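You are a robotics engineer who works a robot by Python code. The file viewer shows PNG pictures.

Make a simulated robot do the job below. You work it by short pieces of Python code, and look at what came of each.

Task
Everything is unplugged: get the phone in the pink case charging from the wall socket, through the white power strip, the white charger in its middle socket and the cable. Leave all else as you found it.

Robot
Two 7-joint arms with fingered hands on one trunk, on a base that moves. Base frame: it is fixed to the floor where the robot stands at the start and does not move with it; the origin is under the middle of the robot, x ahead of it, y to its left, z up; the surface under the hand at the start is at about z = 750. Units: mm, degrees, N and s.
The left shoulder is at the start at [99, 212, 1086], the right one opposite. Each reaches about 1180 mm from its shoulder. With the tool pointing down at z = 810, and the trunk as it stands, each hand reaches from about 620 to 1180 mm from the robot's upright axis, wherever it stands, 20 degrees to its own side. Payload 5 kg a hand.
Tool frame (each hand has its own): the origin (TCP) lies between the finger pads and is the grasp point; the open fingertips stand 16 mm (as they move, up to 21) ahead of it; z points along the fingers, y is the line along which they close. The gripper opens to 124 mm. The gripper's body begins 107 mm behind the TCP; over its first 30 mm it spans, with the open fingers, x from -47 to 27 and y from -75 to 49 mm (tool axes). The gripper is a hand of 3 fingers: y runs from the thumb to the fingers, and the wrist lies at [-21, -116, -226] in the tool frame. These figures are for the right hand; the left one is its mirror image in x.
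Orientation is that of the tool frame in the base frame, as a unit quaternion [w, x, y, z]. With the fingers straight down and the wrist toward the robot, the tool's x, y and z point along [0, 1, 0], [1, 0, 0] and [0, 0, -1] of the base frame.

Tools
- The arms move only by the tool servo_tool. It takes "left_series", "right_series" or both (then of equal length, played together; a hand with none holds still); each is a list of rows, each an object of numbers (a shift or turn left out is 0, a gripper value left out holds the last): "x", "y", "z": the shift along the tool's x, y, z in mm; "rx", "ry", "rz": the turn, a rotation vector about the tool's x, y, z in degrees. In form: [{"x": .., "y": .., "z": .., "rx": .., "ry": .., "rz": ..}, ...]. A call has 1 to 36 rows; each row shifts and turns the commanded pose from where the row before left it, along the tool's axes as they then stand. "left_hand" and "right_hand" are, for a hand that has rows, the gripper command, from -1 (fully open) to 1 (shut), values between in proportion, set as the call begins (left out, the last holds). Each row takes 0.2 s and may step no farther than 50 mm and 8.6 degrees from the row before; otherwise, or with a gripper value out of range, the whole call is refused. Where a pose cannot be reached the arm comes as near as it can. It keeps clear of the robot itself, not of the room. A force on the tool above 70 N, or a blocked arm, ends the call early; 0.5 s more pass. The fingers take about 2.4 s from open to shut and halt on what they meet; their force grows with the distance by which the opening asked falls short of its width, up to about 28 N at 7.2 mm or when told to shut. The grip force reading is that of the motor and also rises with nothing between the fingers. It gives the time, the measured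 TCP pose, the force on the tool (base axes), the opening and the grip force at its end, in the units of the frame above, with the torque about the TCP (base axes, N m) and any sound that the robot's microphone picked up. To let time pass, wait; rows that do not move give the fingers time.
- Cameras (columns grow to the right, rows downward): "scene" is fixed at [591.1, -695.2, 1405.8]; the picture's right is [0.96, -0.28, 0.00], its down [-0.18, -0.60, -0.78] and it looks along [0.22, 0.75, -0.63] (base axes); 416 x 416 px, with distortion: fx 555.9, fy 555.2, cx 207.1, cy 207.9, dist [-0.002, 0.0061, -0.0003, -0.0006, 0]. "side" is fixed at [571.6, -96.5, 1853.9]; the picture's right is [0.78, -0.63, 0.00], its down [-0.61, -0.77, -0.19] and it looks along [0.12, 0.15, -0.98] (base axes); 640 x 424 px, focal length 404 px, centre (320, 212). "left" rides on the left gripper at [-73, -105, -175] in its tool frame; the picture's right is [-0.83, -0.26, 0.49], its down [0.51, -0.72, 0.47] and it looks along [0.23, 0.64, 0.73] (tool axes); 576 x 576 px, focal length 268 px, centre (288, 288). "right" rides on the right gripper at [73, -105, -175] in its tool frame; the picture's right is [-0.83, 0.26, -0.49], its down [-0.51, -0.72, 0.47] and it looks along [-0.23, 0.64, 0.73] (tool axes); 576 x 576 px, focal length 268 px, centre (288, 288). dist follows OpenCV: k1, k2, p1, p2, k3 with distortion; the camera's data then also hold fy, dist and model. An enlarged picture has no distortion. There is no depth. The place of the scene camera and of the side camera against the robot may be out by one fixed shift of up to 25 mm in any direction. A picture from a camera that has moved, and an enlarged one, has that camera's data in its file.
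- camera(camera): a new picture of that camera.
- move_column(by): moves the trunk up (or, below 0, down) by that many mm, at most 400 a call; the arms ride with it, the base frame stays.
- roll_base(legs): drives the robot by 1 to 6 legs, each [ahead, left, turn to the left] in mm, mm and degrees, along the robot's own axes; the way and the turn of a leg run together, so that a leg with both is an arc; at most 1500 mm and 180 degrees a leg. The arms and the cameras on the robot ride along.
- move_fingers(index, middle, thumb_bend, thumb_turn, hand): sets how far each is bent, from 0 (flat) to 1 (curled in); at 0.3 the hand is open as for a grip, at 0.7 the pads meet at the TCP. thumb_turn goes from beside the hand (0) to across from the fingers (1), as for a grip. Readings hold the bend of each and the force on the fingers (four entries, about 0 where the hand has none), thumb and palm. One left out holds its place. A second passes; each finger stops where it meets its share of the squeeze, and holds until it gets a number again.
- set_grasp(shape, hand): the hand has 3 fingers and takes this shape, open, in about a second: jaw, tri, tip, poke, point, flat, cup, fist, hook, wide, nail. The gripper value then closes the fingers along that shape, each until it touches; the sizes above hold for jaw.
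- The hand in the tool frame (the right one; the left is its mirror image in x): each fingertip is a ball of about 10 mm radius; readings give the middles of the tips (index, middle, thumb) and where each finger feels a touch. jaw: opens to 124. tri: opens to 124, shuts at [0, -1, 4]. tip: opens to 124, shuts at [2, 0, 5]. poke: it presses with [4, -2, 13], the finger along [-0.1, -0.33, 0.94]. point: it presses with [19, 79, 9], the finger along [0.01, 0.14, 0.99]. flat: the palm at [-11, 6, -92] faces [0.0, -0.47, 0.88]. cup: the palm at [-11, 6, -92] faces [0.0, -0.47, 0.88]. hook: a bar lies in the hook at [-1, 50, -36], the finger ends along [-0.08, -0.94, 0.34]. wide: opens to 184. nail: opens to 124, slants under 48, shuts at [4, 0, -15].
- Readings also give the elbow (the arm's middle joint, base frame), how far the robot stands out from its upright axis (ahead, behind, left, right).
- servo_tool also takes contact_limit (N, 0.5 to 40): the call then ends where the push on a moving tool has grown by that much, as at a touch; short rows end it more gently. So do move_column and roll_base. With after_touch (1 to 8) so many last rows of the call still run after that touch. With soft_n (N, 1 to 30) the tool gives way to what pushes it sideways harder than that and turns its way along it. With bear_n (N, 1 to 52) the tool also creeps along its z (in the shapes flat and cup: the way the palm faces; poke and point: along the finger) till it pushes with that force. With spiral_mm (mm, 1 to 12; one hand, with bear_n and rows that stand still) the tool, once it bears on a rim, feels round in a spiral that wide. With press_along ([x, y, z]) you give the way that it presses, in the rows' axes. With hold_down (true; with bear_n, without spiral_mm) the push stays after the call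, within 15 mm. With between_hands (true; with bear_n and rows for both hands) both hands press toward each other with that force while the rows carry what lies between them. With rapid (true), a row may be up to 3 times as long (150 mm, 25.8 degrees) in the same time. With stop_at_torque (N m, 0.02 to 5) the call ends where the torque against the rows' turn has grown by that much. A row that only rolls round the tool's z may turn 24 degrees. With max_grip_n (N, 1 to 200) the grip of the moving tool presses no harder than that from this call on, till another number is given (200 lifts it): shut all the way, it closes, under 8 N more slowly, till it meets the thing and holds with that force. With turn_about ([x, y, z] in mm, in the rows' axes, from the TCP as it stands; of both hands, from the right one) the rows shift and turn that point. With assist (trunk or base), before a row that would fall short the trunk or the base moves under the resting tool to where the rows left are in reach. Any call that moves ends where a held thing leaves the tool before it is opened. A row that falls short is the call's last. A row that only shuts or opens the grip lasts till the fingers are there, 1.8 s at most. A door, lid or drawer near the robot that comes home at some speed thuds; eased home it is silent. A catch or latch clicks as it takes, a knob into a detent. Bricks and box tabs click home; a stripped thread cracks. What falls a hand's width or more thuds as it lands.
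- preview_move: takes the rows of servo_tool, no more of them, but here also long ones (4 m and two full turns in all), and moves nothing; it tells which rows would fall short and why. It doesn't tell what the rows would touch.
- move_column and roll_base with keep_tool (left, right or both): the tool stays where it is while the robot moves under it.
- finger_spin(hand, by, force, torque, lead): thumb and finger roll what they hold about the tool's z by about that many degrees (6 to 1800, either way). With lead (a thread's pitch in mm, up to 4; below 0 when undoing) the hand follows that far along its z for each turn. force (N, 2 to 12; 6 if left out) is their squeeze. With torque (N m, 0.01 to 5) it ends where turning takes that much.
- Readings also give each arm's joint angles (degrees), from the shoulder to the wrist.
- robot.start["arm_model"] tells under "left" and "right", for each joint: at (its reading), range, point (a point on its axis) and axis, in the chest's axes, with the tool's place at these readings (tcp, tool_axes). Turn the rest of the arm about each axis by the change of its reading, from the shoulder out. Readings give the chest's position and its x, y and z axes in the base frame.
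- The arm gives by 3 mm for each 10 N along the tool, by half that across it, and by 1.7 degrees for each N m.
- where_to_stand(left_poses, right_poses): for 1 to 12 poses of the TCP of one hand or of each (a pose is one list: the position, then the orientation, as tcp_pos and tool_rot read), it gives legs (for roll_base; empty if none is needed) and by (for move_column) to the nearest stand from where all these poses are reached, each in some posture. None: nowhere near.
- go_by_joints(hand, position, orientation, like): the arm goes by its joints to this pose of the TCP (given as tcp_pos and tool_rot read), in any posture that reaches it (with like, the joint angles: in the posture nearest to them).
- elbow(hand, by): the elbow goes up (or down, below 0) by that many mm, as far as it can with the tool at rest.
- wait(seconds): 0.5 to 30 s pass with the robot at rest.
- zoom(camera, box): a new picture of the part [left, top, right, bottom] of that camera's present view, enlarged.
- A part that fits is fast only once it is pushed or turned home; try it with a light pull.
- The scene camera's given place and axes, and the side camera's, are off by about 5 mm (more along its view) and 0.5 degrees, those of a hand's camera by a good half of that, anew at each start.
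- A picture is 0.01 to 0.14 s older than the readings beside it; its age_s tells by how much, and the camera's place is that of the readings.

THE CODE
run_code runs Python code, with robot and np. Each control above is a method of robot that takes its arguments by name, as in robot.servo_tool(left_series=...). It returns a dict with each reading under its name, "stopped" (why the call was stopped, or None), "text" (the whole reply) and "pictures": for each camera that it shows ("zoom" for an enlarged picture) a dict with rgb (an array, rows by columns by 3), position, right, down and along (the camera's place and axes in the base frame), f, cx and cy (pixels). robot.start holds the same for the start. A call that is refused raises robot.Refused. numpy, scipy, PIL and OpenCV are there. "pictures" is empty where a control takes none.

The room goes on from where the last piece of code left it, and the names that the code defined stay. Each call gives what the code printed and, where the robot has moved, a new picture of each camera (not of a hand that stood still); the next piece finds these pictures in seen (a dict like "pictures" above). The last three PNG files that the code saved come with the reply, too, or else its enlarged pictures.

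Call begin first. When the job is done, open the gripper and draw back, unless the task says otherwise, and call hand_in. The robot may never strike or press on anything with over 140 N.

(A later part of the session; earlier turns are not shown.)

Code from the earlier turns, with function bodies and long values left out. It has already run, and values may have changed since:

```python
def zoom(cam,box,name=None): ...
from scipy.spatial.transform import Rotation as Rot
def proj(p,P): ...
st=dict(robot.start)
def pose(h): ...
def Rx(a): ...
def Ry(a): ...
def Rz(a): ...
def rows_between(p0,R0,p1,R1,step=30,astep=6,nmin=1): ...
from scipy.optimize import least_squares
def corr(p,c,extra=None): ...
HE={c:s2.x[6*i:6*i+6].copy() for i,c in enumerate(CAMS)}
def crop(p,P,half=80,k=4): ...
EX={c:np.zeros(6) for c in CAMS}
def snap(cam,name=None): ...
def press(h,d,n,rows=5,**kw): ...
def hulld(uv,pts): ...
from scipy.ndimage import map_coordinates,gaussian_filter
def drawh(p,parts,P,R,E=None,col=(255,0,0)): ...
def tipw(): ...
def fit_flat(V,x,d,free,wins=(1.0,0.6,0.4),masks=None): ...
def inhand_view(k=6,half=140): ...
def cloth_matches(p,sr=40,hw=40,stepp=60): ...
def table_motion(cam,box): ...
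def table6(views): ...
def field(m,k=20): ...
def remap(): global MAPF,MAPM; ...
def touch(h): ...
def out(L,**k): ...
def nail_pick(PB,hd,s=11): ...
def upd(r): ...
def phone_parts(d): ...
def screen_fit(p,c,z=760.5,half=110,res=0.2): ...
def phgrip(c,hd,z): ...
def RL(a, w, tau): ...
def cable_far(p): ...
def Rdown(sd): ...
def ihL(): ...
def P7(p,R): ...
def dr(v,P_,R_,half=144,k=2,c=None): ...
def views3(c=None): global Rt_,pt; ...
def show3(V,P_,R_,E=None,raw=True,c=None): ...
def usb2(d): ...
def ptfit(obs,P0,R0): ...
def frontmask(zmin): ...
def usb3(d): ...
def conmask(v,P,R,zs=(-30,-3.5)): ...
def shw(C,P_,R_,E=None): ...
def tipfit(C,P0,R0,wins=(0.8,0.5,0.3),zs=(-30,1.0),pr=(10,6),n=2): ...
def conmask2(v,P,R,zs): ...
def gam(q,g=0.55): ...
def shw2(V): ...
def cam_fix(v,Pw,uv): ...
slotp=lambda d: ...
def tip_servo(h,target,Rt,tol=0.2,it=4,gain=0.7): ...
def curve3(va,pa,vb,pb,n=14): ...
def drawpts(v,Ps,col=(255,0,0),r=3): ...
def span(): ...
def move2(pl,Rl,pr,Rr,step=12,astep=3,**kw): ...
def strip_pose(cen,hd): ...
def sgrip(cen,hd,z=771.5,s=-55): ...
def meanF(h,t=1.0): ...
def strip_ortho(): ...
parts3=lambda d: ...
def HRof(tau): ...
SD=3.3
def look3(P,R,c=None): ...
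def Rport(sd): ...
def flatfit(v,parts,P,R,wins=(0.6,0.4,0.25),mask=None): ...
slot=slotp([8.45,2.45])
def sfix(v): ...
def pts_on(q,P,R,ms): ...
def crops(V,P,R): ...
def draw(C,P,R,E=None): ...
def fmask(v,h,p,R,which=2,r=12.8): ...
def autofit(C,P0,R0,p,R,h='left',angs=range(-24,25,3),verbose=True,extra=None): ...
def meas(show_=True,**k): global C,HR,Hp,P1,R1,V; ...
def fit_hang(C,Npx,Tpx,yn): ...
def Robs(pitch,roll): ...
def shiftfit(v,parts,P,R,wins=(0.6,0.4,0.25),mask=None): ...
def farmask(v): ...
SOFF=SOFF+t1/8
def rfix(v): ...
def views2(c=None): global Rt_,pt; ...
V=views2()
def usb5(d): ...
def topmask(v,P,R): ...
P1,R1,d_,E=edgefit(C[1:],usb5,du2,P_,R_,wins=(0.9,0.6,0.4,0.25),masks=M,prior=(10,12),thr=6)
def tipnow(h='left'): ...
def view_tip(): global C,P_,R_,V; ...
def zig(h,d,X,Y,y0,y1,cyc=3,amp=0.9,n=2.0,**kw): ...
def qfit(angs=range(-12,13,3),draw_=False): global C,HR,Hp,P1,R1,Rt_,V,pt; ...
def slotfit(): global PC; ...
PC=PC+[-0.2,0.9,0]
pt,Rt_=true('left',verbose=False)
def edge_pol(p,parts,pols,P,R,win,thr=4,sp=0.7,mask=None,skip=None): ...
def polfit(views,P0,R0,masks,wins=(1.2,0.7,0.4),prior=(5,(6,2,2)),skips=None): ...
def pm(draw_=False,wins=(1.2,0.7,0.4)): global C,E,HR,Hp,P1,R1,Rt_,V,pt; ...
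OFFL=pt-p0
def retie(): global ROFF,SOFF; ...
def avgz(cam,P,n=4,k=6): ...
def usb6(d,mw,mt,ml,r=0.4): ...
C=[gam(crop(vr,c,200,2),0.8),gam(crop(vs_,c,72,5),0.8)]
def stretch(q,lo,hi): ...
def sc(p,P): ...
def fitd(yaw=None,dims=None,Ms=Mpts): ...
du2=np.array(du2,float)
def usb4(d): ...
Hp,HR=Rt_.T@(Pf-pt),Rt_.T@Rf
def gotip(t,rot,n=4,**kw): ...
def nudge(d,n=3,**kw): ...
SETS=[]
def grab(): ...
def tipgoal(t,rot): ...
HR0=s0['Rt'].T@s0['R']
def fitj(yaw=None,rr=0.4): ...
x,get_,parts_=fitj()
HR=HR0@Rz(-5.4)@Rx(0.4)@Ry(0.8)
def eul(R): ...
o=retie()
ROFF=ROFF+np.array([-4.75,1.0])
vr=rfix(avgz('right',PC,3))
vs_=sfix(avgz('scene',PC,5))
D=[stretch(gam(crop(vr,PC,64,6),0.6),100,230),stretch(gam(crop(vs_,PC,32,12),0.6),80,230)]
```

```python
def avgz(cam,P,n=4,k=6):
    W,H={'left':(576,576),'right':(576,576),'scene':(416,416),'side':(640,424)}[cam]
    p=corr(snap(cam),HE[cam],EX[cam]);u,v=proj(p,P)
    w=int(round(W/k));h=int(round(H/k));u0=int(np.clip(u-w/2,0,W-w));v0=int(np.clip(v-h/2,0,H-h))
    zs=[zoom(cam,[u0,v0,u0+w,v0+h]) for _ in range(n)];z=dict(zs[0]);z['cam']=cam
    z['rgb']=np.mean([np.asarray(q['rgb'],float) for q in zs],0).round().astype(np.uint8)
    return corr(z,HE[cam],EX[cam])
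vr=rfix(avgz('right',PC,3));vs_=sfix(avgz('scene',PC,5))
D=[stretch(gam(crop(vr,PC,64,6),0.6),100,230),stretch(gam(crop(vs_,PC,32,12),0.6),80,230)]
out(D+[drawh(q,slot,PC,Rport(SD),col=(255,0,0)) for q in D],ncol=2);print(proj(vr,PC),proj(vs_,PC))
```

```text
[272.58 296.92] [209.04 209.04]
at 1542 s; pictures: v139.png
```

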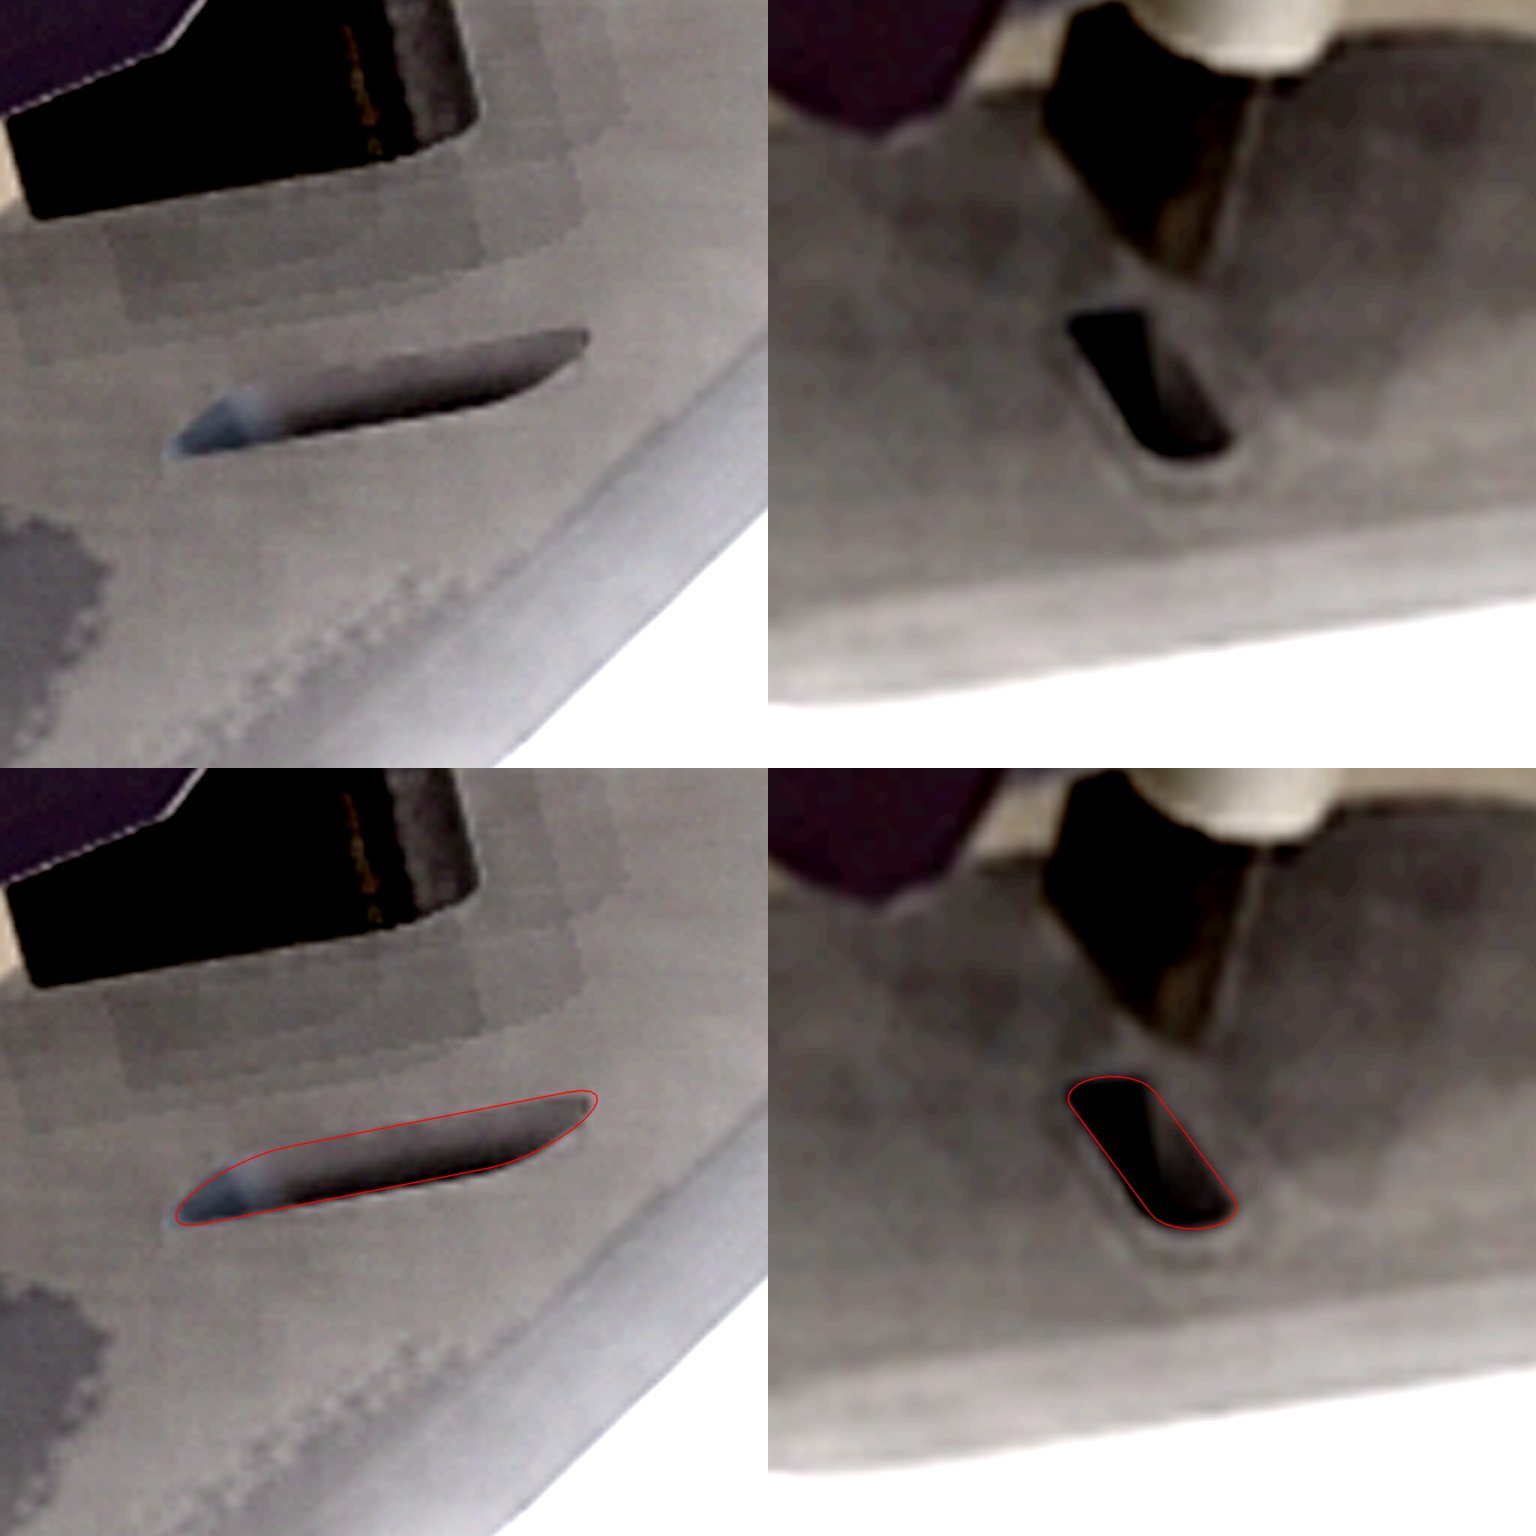

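```python
def grad(v):
    g=gaussian_filter(np.asarray(v['rgb'],np.float32).mean(2),1.5);g=np.log(g+20)
    return np.hypot(*np.gradient(g)).astype(np.float32)
mr=np.zeros((576,576),np.uint8);mr[375:470,10:250]=1;mr[180:330,385:540]=1;mr[330:440,250:560]=1
ms=np.zeros((416,416),np.uint8);ms[195:300,125:165]=1;ms[195:300,255:290]=1;ms[225:250,165:255]=1
REF={'right':(grad(vr),mr,np.array([271.25,297.4])),'scene':(grad(vs_),ms,np.array([208.8,209.2]))}
def tie(v,cam,verbose=False):
    g0,m,c0=REF[cam];g=grad(v);d0=proj(v,PC)-c0;ys,xs=np.nonzero(m);ys=ys[::3];xs=xs[::3];t0=g0[ys,xs]
    ok=(xs+d0[0]>12)&(xs+d0[0]<g.shape[1]-12)&(ys+d0[1]>12)&(ys+d0[1]<g.shape[0]-12);xs,ys,t0=xs[ok],ys[ok],t0[ok];t0=t0-t0.mean()
    def c(d):
        a=map_coordinates(g,[ys+d[1],xs+d[0]],order=1,mode='nearest');a=a-a.mean();return -(a@t0)/np.linalg.norm(a)/np.linalg.norm(t0)
    rg=range(-12,13,3) if cam=='right' else range(-6,7,2)
    d=min((d0+[i,j] for i in rg for j in rg),key=c)
    from scipy.optimize import minimize
    s=minimize(c,d,method='Nelder-Mead',options=dict(xatol=0.03,fatol=1e-5,initial_simplex=[d,d+[1.5,0],d+[0,1.5]]));t=s.x-d0
    if verbose or s.fun>-0.8: print('  tie',cam,t.round(1),round(-s.fun,2))
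    q=dict(v);q['cx']=v['cx']+t[0];q['cy']=v['cy']+t[1];return q,t
def pm(draw_=False,wins=(2,1.2,0.7,0.4)):
    global V,C,P1,R1,Hp,HR,pt,Rt_,E,ROFF,SOFF
    p0,R0=pose('left');c=PC+[0,0,9]
    vr,t1=tie(rfix(avgz('right',c,2)),'right');vs_,t2=tie(sfix(avgz('scene',c,3)),'scene');ROFF=ROFF+t1;SOFF=SOFF+t2
    V=[None,vr,vs_];pt,Rt_=p0+OFFL,R0
    P_,R_=pt+Rt_@Hp,Rt_@HR;c=P_-8*R_[:,2]
    C=[gam(crop(V[1],c,200,1),0.8),gam(crop(V[2],c,72,3),0.8)]
    P1,R1,E=polfit(C,P_,R_,[[fmask(v,'left',pt,Rt_,r=13.3)] for v in C],wins=wins,skips=[lambda k,q,n:k==1 and n[1]>0.5 and (P_+6.9*R_[:,2]-PC)[2]<0.8,lambda k,q,n:k==1 and n[1]>0.5])
    Hp,HR=Rt_.T@(P1-pt),Rt_.T@R1;e=Rz(-SD)@(P1+6.9*R1[:,2]-PC)
    print(st['clock'],'tip',e.round(2),'rot',eul(R1),[len(x) for x in E],'off',ROFF.round(1),SOFF.round(1),'ff',st['left_finger forces'][0],st['left_finger forces'][4])
    if draw_:
        D=[gam(crop(V[1],PC+[0,0,7],128,3),0.6),gam(crop(V[2],PC+[0,0,7],64,6),0.6)]
        out(D+[drawh(drawh(q,usb5(du2),P1,R1),slot,PC,Rport(SD),col=(0,255,0)) for q in D],ncol=2)
    return e
e=pm()
gotip((-0.5,0,3.0),(0,11,0),n=5)
e=pm(True)
```

```text
1533.4 tip [-1.84 -1.68  7.29] rot [ 2.6 12.1  0. ] [63, 61] off [-8.2  2.7] [-3.1  0.3] ff 10.3 10.4
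  pose err [ 0.95 -1.11 -1.05]
1546.4 tip [ 0.31 -0.48  1.52] rot [ 0.1 10.8 -0.1] [57, 58] off [-8.7  3.6] [-3.1  0.2] ff 10.4 10.4
at 1546 s; pictures: scene, left, side, v140.png
```

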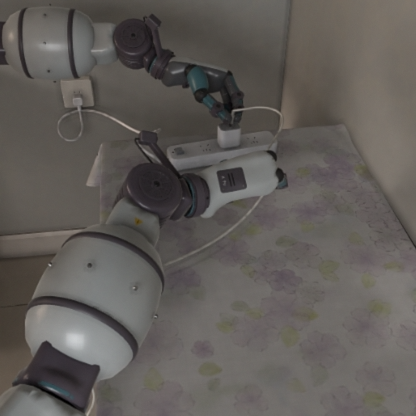

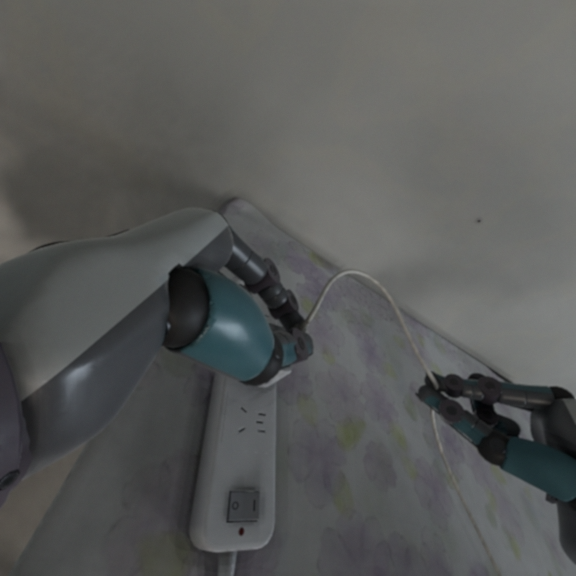

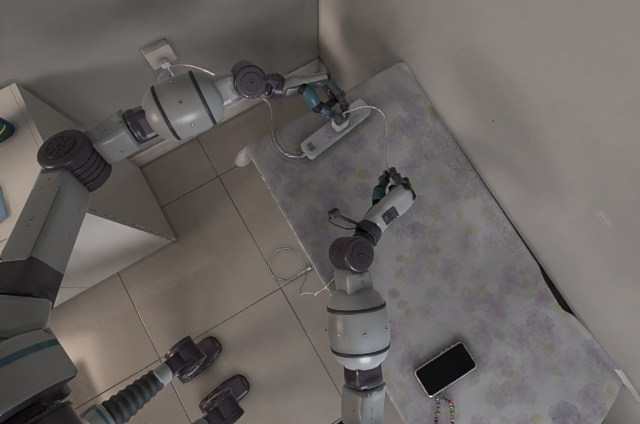

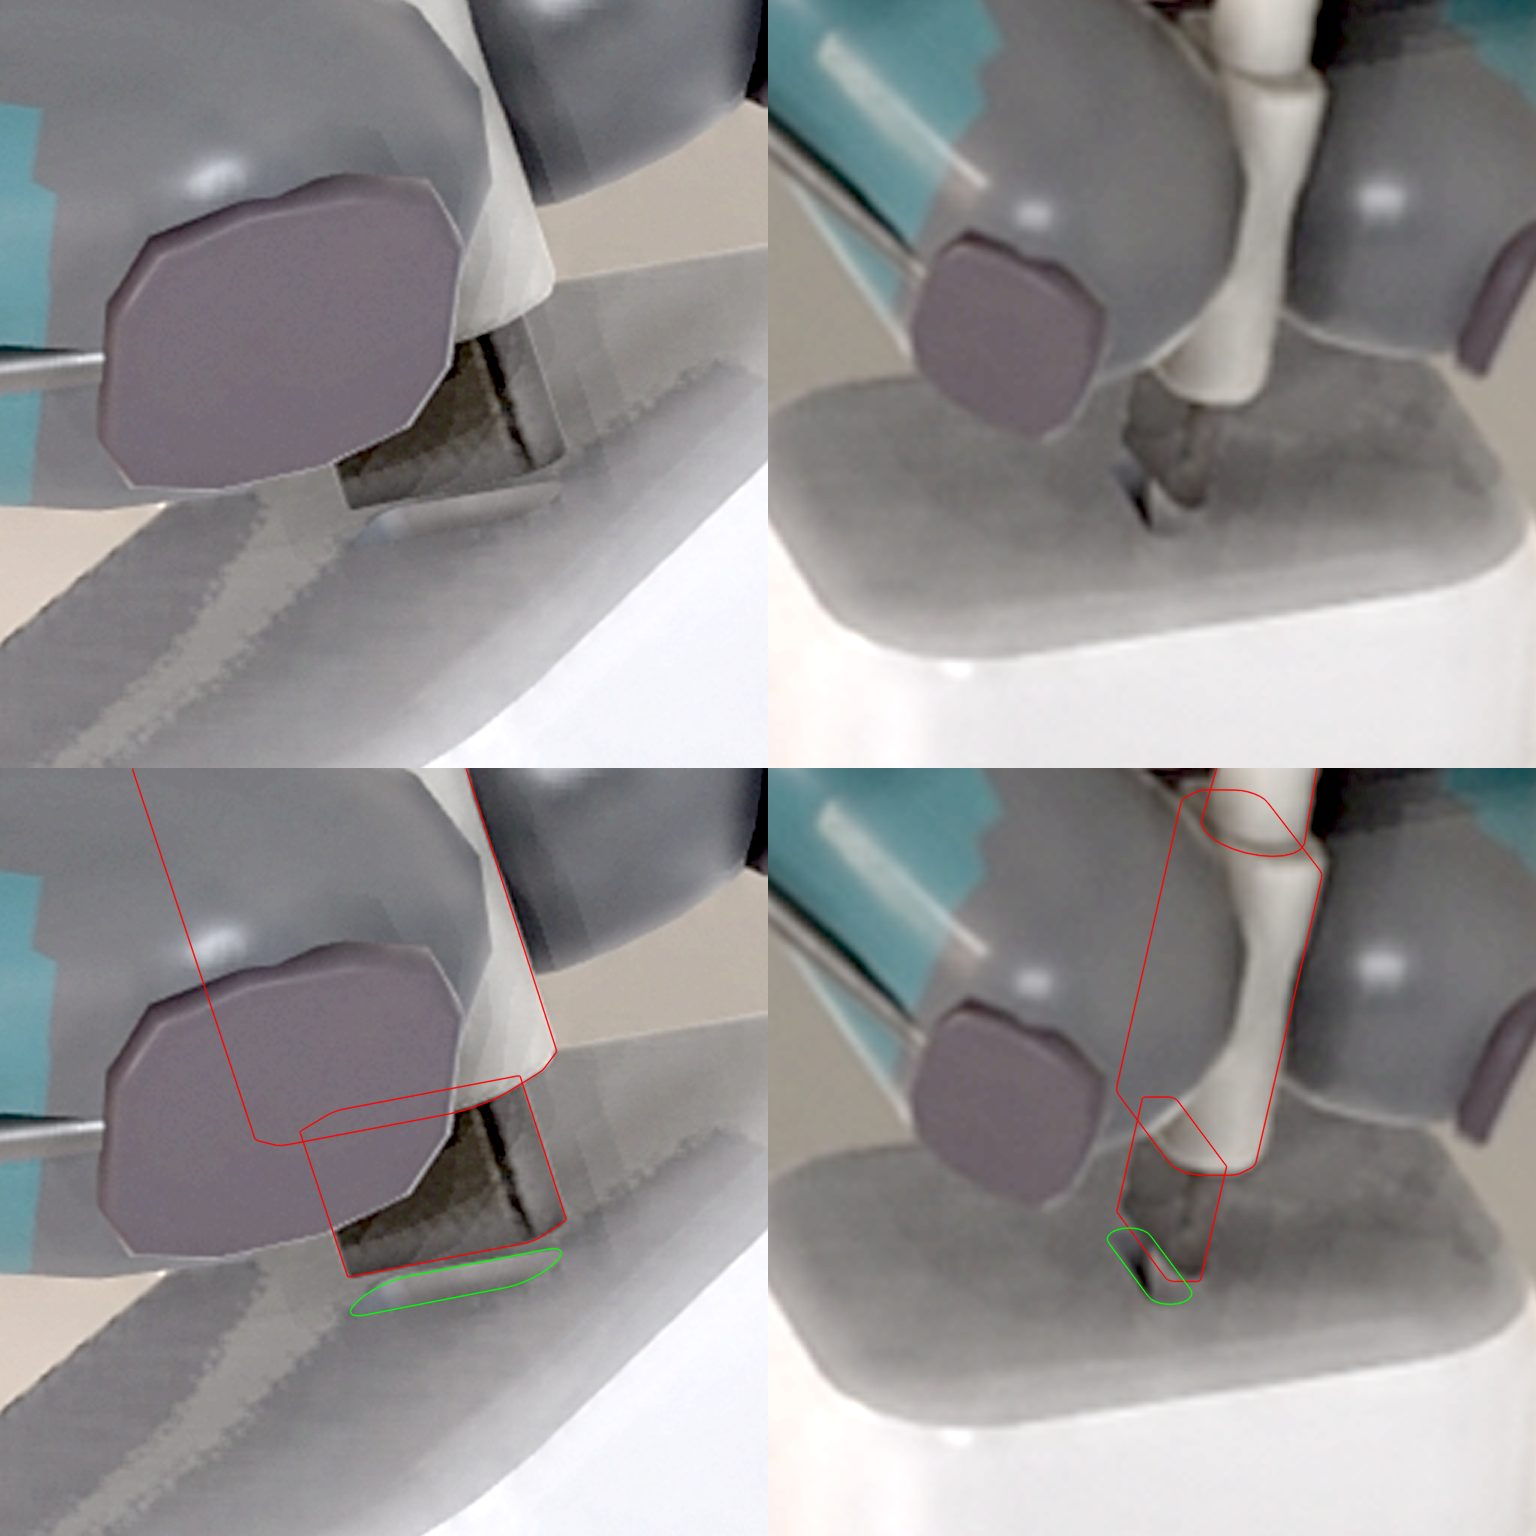

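```python
for i in range(6):
    if abs(e[1])<0.2 and -0.9<e[0]<-0.05: break
    d=np.array([-0.5-e[0],-e[1],0.5*(1.8-e[2])]);nudge(0.7*d,n=2);e=pm()
```

```text
moved [-1.64 -0.71  0.8 ]
1547.0 tip [-0.32  0.06  1.49] rot [ 0.1 10.6 -0.1] [59, 60] off [-9.4  2.9] [-3.1  0.2] ff 10.3 10.5
at 1547 s; pictures: scene, side, 3899_zoom.png, 3900_zoom.png, 3901_zoom.png
```

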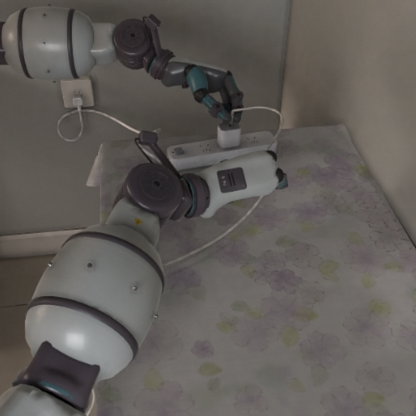

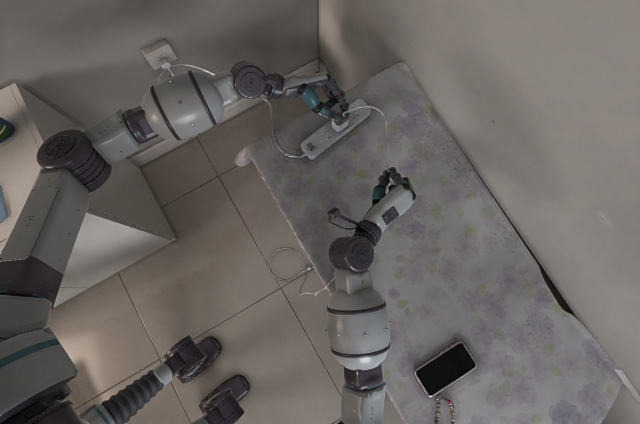

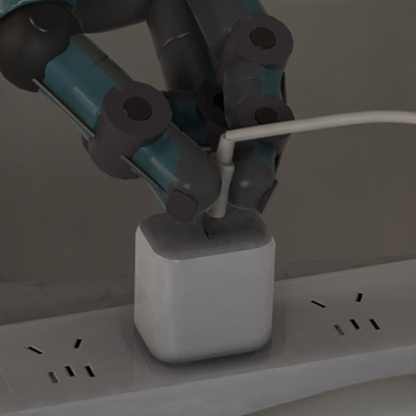

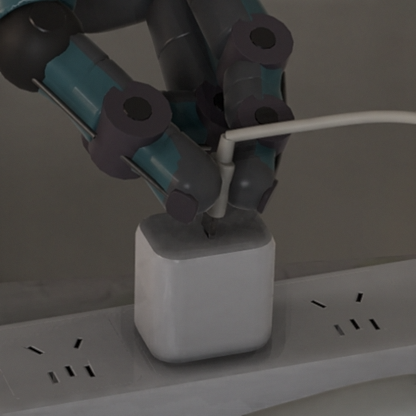

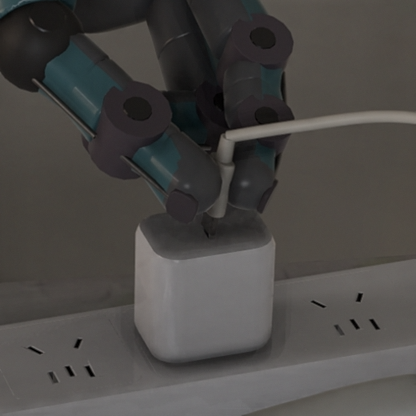

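```python
nudge((0,0,-1.4),n=3);print(meanF('left',0.5));e=pm(True)
```

```text
moved [-0.54  2.84 -0.3 ]
[0.26 0.1  0.19]
1548.3 tip [0.05 2.34 0.8 ] rot [ 2.8 10.5 -0.1] [56, 58] off [-9.3  4.6] [-3.6  0.5] ff 10.4 10.4
at 1548 s; pictures: scene, side, v141.png
```

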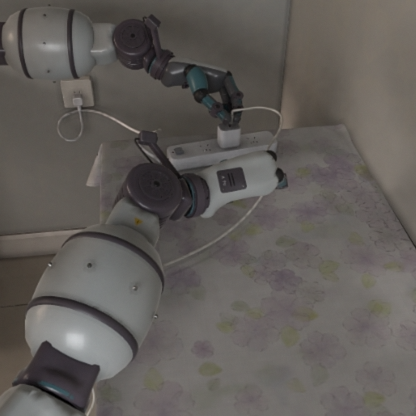

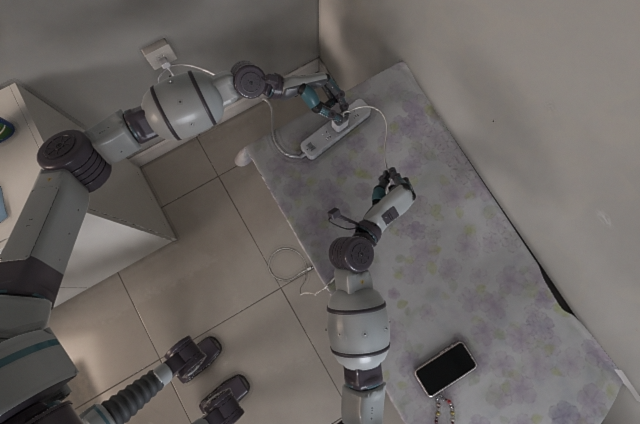

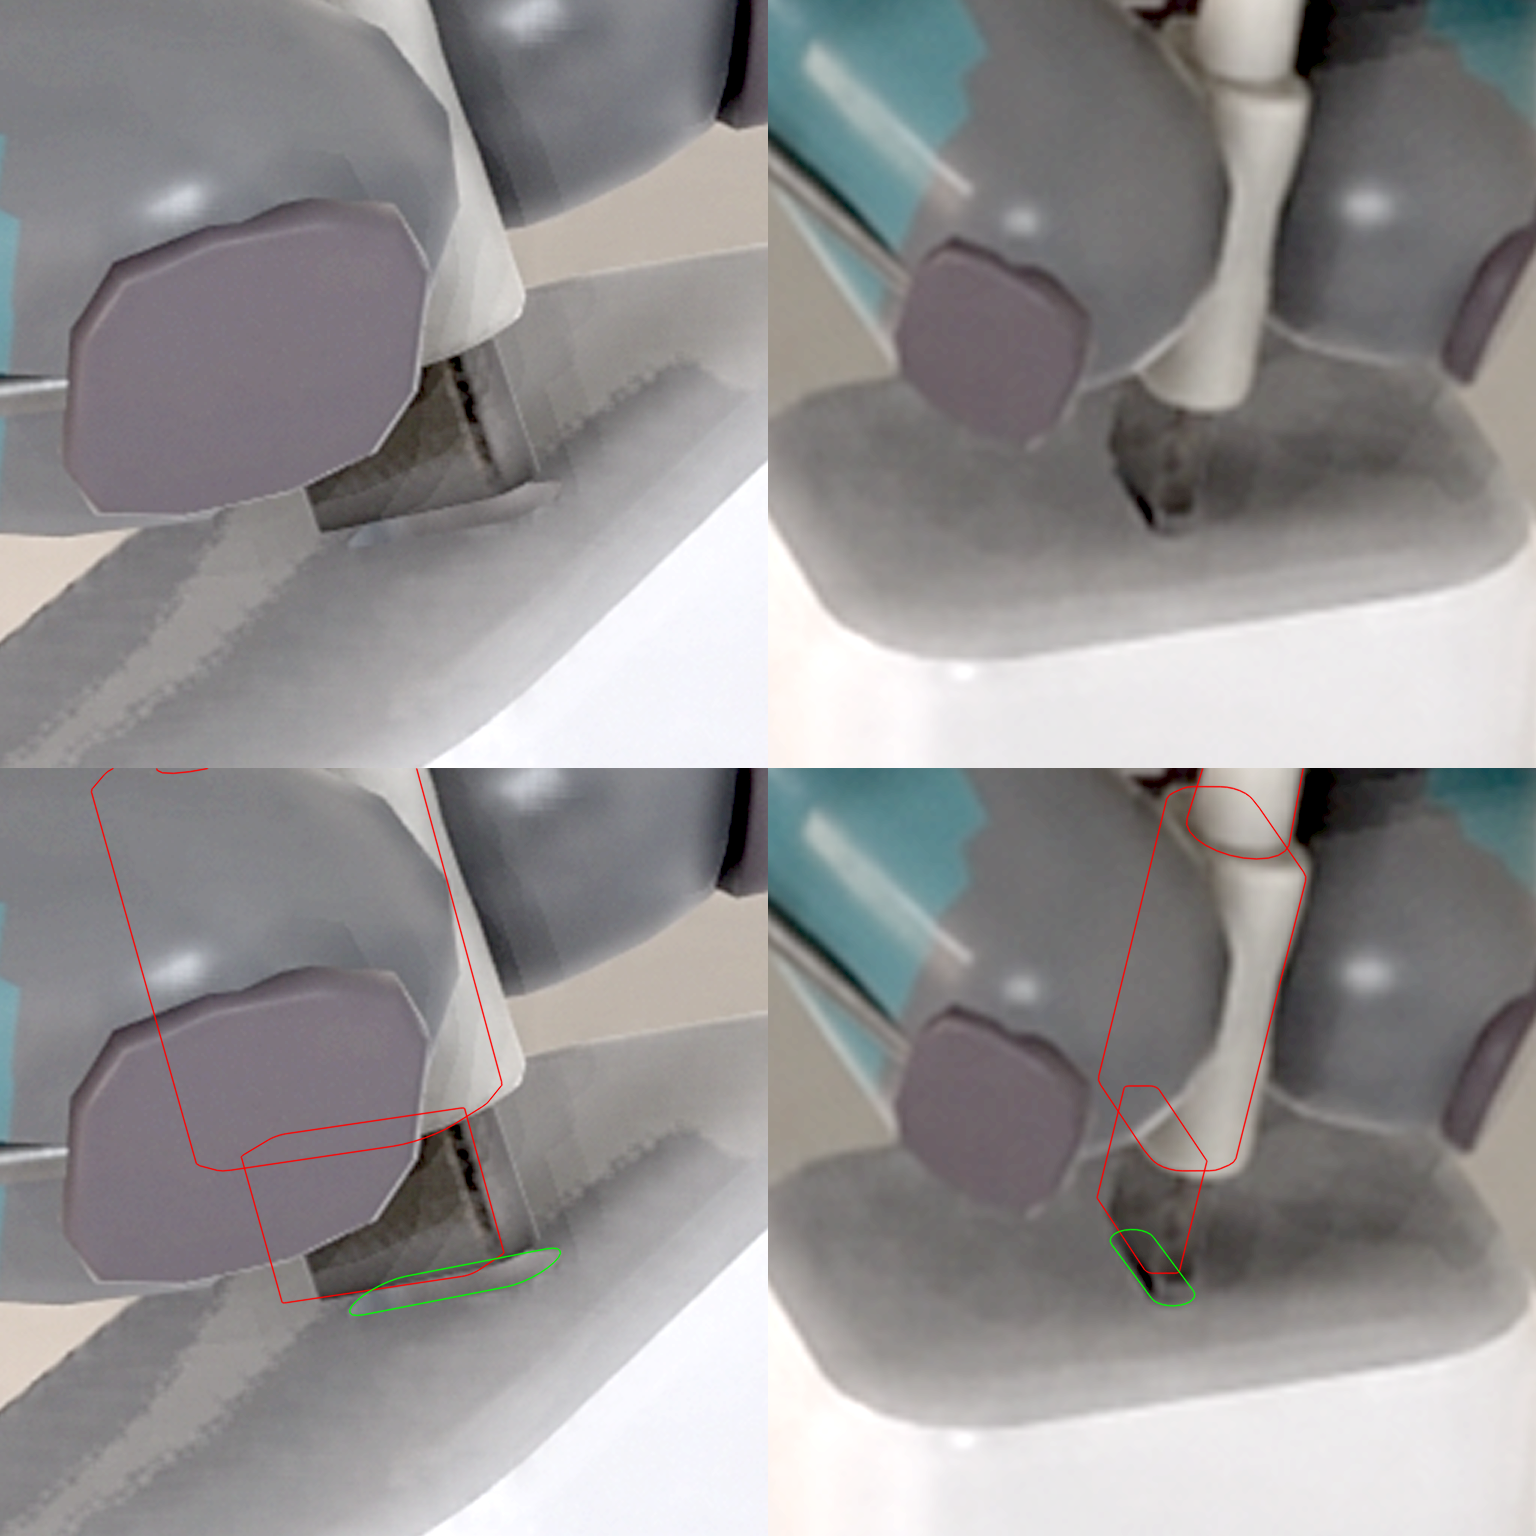

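```python
def pm(draw_=False,wins=(1.5,1.0,0.6,0.4),init=None):
    global V,C,P1,R1,Hp,HR,pt,Rt_,E,ROFF,SOFF,PG,RG
    p0,R0=pose('left');c=PC+[0,0,9]
    vr,t1=tie(rfix(avgz('right',c,2)),'right');vs_,t2=tie(sfix(avgz('scene',c,3)),'scene');ROFF=ROFF+t1;SOFF=SOFF+t2
    V=[None,vr,vs_];P_,R_=PG,RG;Rt_=R_@HR.T;pt=P_-Rt_@HpM;c=P_-8*R_[:,2]
    C=[gam(crop(V[1],c,200,1),0.8),gam(crop(V[2],c,72,3),0.8)]
    P1,R1,E=polfit(C,P_,R_,[[fmask(v,'left',pt,Rt_,r=13.3)] for v in C],wins=wins,skips=[lambda k,q,n:k==1 and n[1]>0.5 and (P_+6.9*R_[:,2]-PC)[2]<0.8,lambda k,q,n:k==1 and n[1]>0.5])
    PG,RG=P1.copy(),R1.copy();e=Rz(-SD)@(P1+6.9*R1[:,2]-PC)
    print(st['clock'],'tip',e.round(2),'rot',eul(R1),[len(x) for x in E],'off',ROFF.round(1),SOFF.round(1),'ff',st['left_finger forces'][0],st['left_finger forces'][4])
    if draw_:
        D=[gam(crop(V[1],PC+[0,0,7],128,3),0.6),gam(crop(V[2],PC+[0,0,7],64,6),0.6)]
        out(D+[drawh(drawh(q,usb5(du2),P1,R1),slot,PC,Rport(SD),col=(0,255,0)) for q in D],ncol=2)
    else: out([gam(crop(V[1],PC+[0,0,7],128,2),0.6),gam(crop(V[2],PC+[0,0,7],64,4),0.6)],ncol=2)
    return e
RG=Rz(SD)@Ry(10.6)@Rx(0.1)@Rport(0);PG=PC+Rz(SD)@np.array([-0.32,0.3,0.5])-6.9*RG[:,2]
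HR=pose('left')[1].T@RG;HpM=np.array([0.46,4.68,8.85])
def nudge(d,rot=(0,0,0),n=3,**kw):
    # shift (strip axes) and turn about the connector's tip, by relative rows only
    global PG,RG
    R=pose('left')[1];d=Rz(SD)@np.array(d,float);dR=Rot.from_rotvec(Rz(SD)@np.radians(rot)).as_matrix()
    tip=PG+6.9*RG[:,2];p=PG-R@HpM
    rows=rows_between(p,R,tip+d+dR@(p-tip),dR@R,1e5,1e5,nmin=n)
    r=upd(robot.servo_tool(left_series=rows,**kw))
    if r['stopped']: print('STOPPED',r['stopped'])
    PG=tip+d+dR@(PG-tip);RG=dR@RG
e=pm(True)
```

```text
1548.3 tip [0.04 0.78 0.97] rot [ 0.3 10.1 -0. ] [62, 63] off [-9.3  4.6] [-3.6  0.5] ff 10.4 10.4
at 1548 s; pictures: v142.png
```

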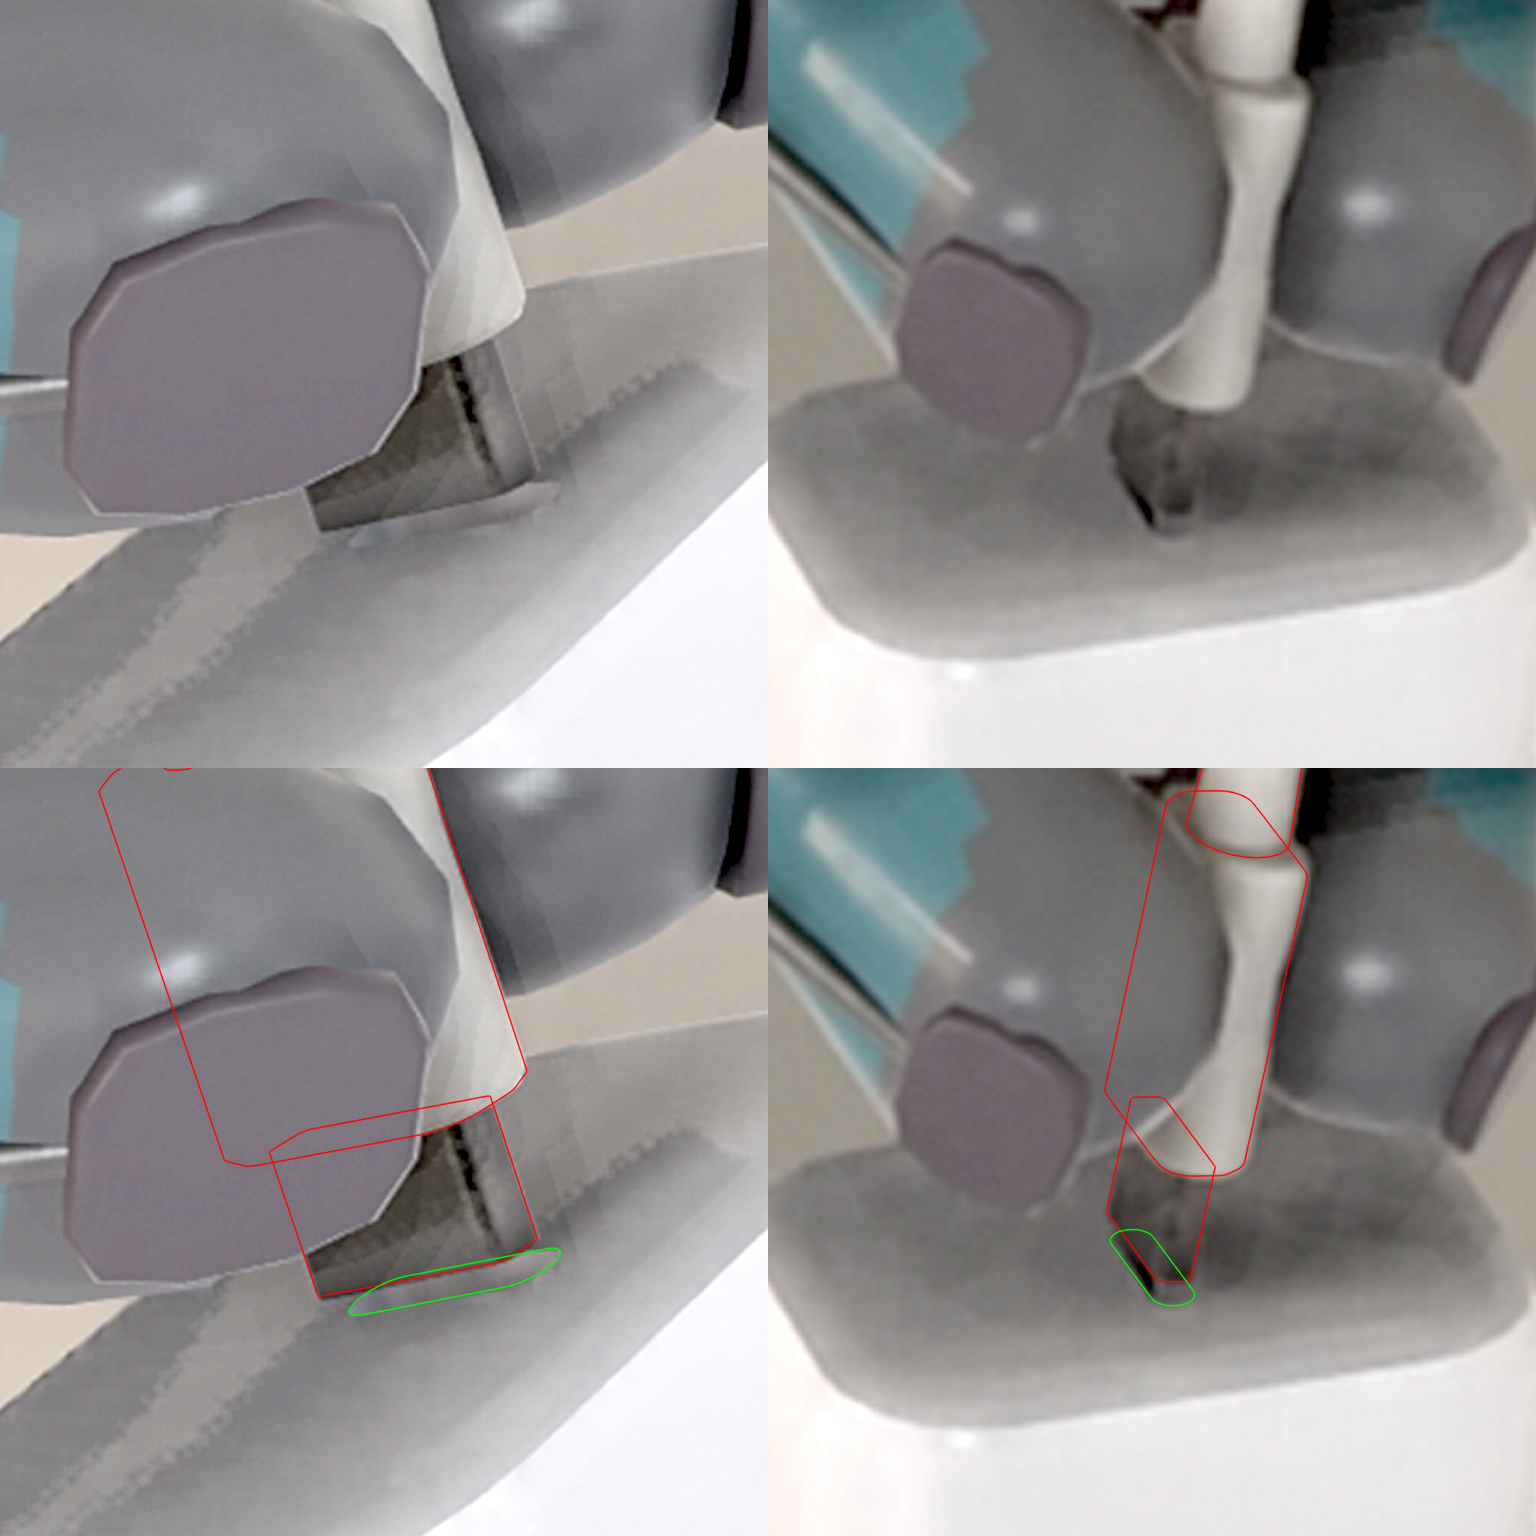

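```python
def align(tx=-0.4,ty=0.0,tz=1.1,N=8,tol=(0.4,0.2,0.5),g=0.7):
    global e
    for i in range(N):
        d=np.array([tx,ty,tz])-e
        if (abs(d)<tol).all(): return True
        nudge(g*d,n=2);e=pm()
    return False
ok=align()
if ok:
    r=press('left',(0,0,-1),1.5,rows=5);print(r['stopped'],st['left_mean force'],[l for l in r['text'].split('\n')][:2])
    PG=PG+[0,0,-0.8];e=pm(True)
```

```text
1548.9 tip [-0.05  0.68  0.92] rot [ 1.4 10.  -0. ] [83, 65] off [-8.3  4.5] [-3.8  0.6] ff 10.6 10.2
1549.5 tip [-0.12 -0.03  0.96] rot [ 1.8  9.5 -0. ] [87, 63] off [-8.1  5. ] [-4.   0.9] ff 10.6 10.3
None [0.64, 0.23, 1.45] ['clock: 1551.1', 'left_tcp_pos: [910.9, 218.9, 832.6]']
1551.1 tip [0.09 0.19 0.44] rot [ 1.6  9.7 -0. ] [64, 63] off [-11.    4.1] [-4.5  0.3] ff 10.6 10.4
at 1551 s; pictures: scene, side, v143.png, v144.png, v145.png
```

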